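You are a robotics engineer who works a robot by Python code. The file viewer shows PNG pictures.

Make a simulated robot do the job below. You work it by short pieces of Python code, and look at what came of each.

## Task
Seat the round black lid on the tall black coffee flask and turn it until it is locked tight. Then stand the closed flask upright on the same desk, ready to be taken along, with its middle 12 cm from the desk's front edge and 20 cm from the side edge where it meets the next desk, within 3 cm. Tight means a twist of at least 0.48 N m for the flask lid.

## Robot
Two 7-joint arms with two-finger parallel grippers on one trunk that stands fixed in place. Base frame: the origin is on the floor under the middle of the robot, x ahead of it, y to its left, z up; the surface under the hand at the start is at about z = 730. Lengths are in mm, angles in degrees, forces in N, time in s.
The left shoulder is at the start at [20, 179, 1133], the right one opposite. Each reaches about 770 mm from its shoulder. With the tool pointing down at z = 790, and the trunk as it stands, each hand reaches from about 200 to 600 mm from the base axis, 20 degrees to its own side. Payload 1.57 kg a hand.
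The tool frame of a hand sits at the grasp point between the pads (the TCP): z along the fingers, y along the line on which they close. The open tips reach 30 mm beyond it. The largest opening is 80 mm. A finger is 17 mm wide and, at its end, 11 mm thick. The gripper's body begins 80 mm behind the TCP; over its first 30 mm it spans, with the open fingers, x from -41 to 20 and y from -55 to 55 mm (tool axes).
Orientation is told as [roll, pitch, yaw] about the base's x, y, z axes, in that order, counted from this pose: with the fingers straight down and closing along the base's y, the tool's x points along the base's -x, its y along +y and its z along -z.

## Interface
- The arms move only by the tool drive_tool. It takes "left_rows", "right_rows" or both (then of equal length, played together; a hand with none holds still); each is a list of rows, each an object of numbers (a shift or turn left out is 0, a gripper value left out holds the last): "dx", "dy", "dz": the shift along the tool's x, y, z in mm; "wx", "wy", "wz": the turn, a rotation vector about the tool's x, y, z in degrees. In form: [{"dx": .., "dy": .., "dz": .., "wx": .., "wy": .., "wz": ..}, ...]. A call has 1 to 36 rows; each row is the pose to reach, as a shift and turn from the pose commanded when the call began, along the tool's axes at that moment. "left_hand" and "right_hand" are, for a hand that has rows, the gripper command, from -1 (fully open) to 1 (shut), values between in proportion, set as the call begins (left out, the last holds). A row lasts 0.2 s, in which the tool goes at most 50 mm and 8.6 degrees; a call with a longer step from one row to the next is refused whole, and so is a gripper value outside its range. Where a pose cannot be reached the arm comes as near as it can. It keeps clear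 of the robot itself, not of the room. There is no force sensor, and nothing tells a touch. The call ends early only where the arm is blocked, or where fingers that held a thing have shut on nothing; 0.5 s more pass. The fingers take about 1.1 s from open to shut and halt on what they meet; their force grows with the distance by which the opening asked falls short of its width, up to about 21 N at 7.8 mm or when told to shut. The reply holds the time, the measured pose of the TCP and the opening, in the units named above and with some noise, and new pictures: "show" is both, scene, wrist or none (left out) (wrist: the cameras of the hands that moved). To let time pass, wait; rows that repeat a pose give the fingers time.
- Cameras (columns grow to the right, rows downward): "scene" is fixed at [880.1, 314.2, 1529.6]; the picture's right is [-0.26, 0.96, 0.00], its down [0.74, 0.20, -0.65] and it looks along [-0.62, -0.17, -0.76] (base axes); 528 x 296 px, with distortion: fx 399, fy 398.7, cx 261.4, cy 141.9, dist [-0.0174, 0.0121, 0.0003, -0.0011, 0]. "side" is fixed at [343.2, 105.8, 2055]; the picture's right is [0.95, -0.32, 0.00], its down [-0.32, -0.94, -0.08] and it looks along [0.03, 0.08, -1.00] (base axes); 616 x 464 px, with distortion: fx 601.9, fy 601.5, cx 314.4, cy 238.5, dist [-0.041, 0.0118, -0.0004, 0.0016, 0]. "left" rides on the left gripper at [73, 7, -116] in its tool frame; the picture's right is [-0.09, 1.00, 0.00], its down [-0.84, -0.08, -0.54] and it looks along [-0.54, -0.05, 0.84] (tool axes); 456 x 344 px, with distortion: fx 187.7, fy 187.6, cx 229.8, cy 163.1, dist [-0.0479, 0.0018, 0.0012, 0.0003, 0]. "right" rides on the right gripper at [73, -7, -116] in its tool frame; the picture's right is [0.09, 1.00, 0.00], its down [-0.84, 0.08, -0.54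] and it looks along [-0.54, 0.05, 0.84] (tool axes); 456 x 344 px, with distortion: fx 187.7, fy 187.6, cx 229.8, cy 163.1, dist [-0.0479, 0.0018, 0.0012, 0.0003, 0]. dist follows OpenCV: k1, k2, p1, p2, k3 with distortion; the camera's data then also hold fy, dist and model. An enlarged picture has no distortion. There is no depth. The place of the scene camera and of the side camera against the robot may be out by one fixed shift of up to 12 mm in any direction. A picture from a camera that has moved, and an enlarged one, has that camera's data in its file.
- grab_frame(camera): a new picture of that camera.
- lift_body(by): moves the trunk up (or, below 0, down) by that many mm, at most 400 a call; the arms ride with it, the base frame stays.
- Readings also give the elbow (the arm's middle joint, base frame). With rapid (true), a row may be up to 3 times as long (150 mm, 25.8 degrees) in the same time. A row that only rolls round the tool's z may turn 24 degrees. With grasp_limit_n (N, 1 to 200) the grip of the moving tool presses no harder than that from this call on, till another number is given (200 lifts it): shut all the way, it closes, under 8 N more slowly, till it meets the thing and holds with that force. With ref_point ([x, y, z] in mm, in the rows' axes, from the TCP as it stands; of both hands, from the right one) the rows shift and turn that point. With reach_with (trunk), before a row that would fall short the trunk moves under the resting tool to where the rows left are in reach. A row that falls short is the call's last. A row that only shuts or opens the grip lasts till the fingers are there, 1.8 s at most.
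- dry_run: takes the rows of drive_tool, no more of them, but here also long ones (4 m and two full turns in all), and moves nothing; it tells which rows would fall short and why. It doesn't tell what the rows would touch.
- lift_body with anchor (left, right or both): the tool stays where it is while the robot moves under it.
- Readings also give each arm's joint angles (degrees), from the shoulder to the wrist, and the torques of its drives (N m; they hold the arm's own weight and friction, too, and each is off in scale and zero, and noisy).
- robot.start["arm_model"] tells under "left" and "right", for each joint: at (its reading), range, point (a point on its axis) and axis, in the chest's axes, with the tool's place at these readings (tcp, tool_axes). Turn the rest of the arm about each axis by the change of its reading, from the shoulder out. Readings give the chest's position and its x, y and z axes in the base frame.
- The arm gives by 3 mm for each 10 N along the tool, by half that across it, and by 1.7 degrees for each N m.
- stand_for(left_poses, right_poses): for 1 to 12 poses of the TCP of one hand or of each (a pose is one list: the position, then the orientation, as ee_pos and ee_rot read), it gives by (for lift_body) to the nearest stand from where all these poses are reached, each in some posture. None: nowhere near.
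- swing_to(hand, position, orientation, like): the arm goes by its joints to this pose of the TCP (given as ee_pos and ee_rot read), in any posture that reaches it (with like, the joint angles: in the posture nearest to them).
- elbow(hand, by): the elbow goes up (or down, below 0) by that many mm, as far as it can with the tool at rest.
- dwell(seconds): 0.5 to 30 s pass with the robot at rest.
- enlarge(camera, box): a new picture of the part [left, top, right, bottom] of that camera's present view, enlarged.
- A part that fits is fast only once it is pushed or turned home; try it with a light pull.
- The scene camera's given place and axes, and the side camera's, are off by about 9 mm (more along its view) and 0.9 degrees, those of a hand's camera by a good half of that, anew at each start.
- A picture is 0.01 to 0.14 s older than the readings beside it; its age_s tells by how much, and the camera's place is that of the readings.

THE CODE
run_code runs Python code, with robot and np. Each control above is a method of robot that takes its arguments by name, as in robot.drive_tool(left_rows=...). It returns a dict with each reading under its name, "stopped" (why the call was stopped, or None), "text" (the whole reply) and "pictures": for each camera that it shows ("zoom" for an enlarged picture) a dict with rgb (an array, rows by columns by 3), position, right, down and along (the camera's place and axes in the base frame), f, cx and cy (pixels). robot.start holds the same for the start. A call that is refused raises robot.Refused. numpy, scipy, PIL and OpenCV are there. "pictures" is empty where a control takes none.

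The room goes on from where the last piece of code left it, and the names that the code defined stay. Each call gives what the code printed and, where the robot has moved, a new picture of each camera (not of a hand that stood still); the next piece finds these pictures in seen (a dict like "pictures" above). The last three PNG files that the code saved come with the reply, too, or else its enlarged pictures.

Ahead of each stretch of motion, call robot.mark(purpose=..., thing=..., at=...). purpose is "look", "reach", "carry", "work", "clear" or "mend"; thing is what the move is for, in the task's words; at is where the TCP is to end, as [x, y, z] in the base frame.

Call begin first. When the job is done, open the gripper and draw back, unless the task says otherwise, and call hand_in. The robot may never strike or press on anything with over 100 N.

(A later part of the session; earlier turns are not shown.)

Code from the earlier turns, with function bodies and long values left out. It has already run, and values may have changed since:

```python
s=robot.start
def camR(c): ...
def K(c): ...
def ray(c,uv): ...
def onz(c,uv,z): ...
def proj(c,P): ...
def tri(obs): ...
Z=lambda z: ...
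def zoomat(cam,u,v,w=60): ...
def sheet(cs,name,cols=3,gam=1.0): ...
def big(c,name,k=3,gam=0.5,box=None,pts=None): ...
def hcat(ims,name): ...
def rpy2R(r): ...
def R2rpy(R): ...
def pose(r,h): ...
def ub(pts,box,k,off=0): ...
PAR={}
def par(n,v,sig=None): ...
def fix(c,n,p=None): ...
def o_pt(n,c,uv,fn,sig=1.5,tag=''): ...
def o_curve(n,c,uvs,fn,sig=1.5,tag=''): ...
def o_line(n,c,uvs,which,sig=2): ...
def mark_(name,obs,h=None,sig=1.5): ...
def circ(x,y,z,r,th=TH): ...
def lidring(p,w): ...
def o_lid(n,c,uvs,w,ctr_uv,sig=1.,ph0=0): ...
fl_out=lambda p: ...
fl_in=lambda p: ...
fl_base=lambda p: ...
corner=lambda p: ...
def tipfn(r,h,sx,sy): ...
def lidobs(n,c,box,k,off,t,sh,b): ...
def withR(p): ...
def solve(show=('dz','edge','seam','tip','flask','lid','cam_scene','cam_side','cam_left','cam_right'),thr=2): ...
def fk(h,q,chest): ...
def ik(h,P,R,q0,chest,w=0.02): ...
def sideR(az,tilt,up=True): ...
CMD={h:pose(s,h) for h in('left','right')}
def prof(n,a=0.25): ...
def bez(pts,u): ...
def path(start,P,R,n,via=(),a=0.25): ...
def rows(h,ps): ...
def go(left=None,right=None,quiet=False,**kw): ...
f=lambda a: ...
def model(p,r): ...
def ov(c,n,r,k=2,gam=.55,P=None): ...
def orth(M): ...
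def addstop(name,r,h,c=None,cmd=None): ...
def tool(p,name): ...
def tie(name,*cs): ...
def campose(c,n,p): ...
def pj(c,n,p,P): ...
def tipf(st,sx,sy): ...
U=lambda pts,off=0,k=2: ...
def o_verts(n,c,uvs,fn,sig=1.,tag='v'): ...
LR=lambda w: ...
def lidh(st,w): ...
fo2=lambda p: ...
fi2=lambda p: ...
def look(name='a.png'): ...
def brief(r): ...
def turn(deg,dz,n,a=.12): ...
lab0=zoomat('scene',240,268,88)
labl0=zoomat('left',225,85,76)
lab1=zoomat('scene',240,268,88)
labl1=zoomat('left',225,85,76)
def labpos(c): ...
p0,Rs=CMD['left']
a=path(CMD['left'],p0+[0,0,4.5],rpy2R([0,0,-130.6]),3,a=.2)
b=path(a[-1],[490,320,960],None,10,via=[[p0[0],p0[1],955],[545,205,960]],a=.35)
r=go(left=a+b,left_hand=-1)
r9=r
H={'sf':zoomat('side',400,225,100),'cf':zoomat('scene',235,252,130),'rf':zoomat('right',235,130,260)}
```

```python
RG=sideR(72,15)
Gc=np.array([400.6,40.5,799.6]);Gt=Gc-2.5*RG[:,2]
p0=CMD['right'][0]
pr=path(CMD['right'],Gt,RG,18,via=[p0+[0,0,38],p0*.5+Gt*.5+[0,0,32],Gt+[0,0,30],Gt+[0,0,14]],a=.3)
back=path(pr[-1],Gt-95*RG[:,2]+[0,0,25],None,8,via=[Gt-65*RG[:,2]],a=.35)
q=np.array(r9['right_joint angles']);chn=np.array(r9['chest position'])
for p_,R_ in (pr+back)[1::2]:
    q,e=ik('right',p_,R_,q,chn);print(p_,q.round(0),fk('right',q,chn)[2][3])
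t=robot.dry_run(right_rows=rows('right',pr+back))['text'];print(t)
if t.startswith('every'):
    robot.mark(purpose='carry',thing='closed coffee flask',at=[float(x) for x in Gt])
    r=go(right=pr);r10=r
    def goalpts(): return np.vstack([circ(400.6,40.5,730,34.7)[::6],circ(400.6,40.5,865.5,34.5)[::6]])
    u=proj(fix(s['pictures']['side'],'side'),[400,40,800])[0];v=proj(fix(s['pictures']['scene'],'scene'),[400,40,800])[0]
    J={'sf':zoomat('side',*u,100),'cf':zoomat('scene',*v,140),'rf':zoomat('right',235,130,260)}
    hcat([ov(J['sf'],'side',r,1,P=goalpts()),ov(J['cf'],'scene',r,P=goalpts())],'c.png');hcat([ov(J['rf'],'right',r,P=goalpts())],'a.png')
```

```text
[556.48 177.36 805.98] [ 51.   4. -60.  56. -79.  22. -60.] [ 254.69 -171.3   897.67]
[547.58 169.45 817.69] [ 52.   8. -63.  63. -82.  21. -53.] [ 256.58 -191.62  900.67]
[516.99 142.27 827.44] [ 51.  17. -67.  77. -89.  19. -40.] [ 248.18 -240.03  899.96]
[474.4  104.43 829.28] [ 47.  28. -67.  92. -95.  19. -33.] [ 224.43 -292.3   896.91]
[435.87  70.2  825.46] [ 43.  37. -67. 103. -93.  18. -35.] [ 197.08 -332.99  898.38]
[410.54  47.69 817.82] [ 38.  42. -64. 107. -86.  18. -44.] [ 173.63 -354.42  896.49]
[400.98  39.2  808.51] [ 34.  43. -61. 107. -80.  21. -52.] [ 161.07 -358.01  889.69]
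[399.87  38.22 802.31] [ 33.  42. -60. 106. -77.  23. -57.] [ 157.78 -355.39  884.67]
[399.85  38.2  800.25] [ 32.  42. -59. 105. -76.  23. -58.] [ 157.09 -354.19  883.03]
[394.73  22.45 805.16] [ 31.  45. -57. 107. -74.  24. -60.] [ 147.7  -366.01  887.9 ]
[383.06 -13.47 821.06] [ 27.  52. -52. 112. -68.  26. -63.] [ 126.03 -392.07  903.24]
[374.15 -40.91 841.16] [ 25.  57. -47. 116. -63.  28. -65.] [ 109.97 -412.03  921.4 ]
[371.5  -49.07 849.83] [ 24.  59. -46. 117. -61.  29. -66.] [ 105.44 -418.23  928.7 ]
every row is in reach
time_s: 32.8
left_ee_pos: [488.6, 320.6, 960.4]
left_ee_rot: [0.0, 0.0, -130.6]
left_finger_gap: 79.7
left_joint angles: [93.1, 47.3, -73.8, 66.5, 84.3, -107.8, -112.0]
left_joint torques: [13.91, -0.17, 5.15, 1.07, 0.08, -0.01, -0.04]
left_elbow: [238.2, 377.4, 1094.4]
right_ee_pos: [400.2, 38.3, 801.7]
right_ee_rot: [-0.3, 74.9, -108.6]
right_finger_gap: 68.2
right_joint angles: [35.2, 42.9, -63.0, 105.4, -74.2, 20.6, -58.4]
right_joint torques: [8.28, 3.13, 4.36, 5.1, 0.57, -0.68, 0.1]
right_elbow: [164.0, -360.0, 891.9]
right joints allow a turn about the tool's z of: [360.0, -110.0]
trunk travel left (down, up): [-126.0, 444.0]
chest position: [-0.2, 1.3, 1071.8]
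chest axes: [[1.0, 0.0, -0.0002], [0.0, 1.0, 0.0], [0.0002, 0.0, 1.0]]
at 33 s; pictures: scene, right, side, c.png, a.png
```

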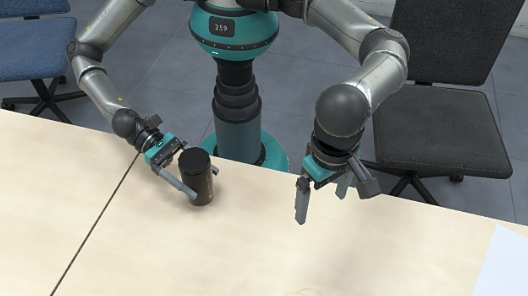

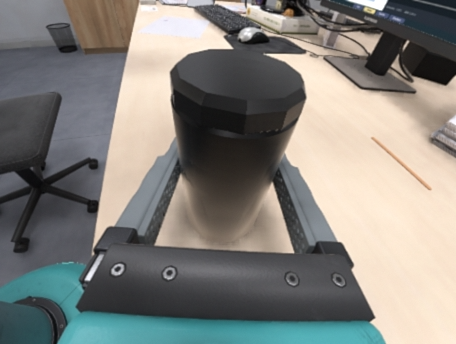

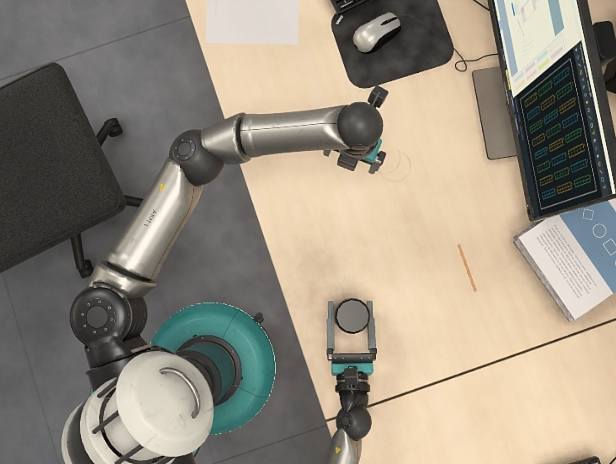

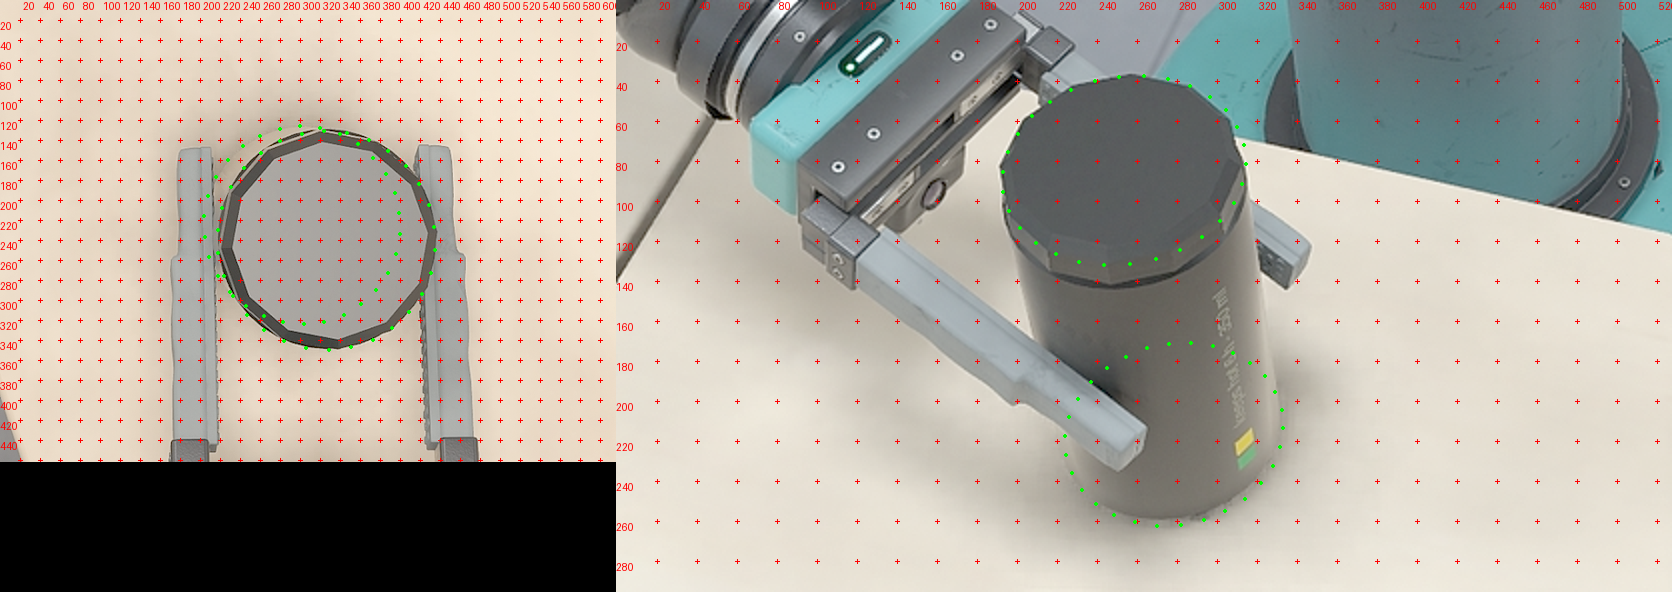

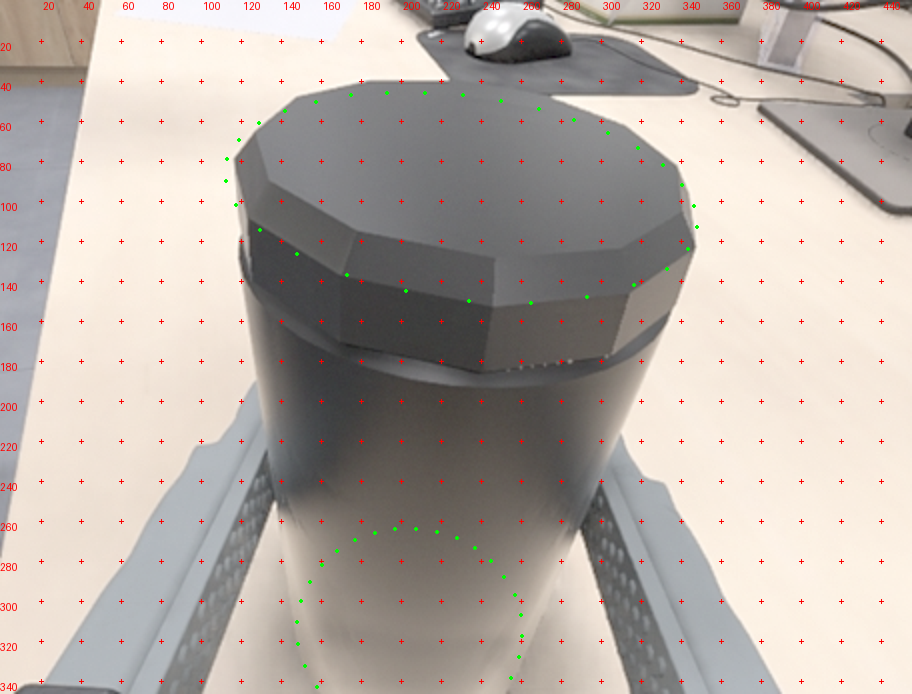

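```python
robot.mark(purpose='clear',thing='closed coffee flask',at=[float(x) for x in Gt-115*RG[:,2]+[0,0,25]])
r=go(right=[CMD['right']],right_hand=-1,quiet=True);brief(r)
if r['right_finger_gap']>78:
    r=go(right=path(CMD['right'],Gt-115*RG[:,2]+[0,0,25],None,9,via=[Gt-75*RG[:,2]],a=.35))
J={'sf':zoomat('side',*u,100),'cf':zoomat('scene',*v,140),'rf':zoomat('right',230,90,180)}
hcat([ov(J['sf'],'side',r,1,P=goalpts()),ov(J['cf'],'scene',r,P=goalpts())],'c.png');hcat([ov(J['rf'],'right',r,P=goalpts())],'a.png')
m=J['sf']['rgb'].astype(float);m=(m[...,0]<150)&(m[...,0]-m[...,2]<25);y,x=np.nonzero(m)
c=onz(fix(J['sf'],'side'),[(x.mean(),y.mean())],862)[0]
print('centre',c,'from front edge',c[0]-PAR['edge'][0]-PAR['edge'][1]*c[1],'from side edge',c[1]-PAR['seam'][0]-2)
```

```text
33.4 None [488.4, 320.6, 960.5] [0.0, 0.0, -130.6] 79.7 [13.65, -0.29, 5.5, 0.73, 0.04, -0.01, 0.0] j7 -112.0 | R [401.5, 38.6, 799.9] [0.4, 75.2, -107.6] 80.0 [6.9, 4.21, 2.85, 4.7, 0.28, -0.45, 0.19]
time_s: 35.7
left_ee_pos: [488.4, 320.6, 960.5]
left_ee_rot: [0.0, 0.0, -130.6]
left_finger_gap: 79.7
left_joint angles: [93.1, 47.3, -73.8, 66.5, 84.3, -107.8, -112.0]
left_joint torques: [13.86, -0.17, 5.42, 0.97, 0.06, -0.01, -0.05]
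left_elbow: [238.2, 377.4, 1094.4]
right_ee_pos: [366.3, -69.5, 853.1]
right_ee_rot: [0.1, 75.0, -107.9]
right_finger_gap: 80.0
right_joint angles: [22.5, 63.1, -44.3, 117.8, -54.1, 29.5, -71.4]
right_joint torques: [4.77, 7.26, 3.68, 4.14, 0.65, -0.18, 0.09]
right_elbow: [94.4, -430.4, 941.2]
right joints allow a turn about the tool's z of: [330.0, -110.0]
trunk travel left (down, up): [-126.0, 444.0]
chest position: [-0.4, 1.3, 1071.8]
chest axes: [[1.0, 0.0, 0.0], [0.0, 1.0, 0.0], [0.0, 0.0, 1.0]]
centre [398.39  39.01 862.  ] from front edge 117.72351841534878 from side edge 198.34444916856734
at 36 s; pictures: scene, right, side, c.png, a.png
```

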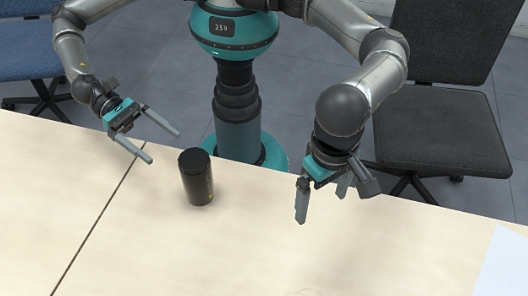

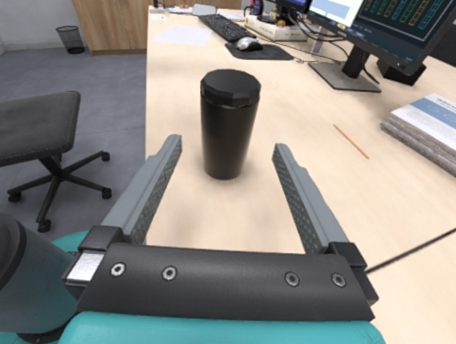

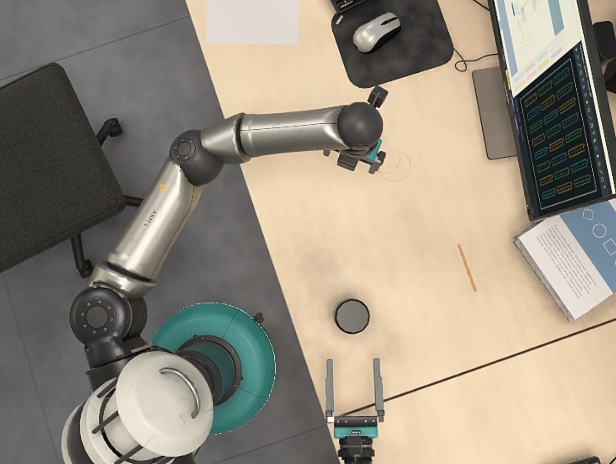

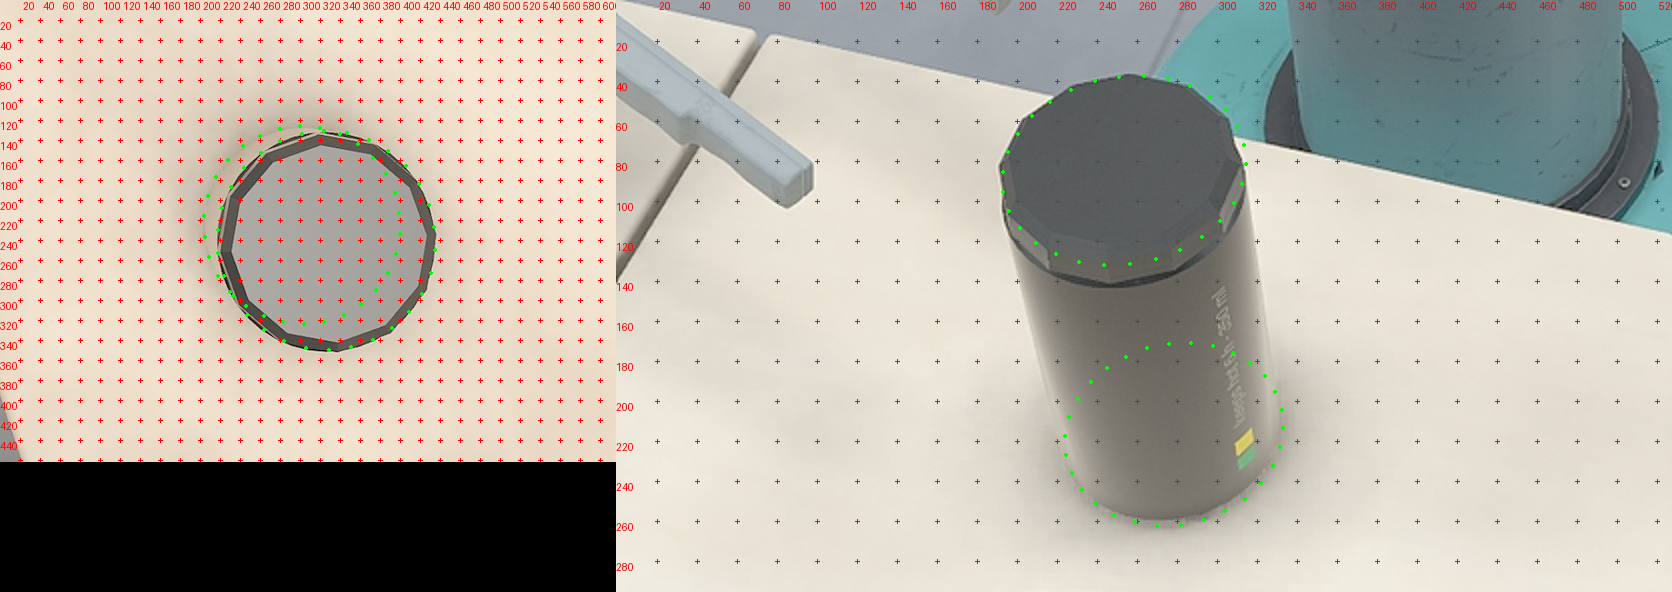

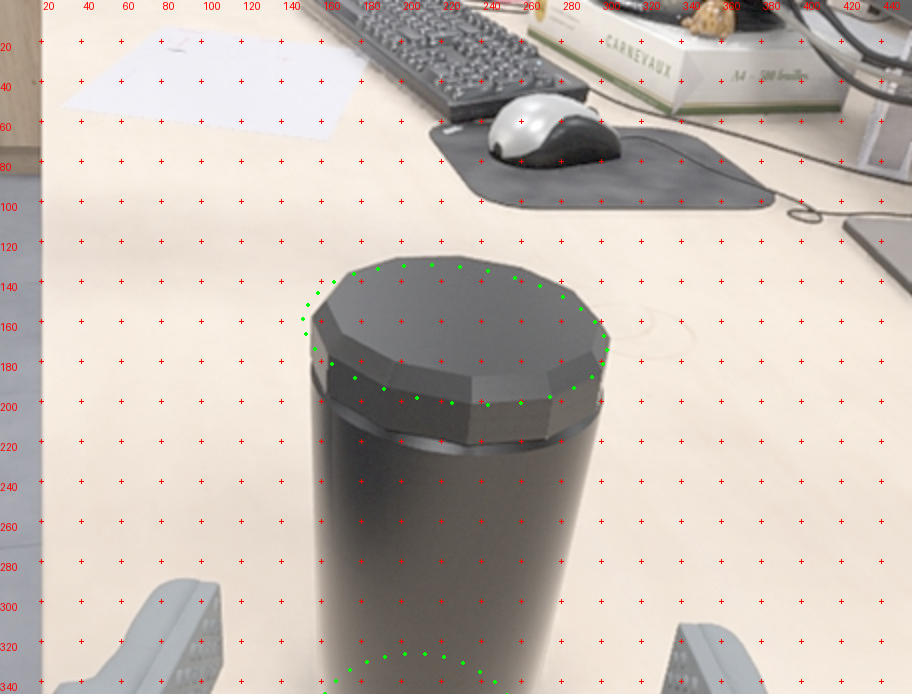

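Request:
hand_in()

```text
Handed in.
```

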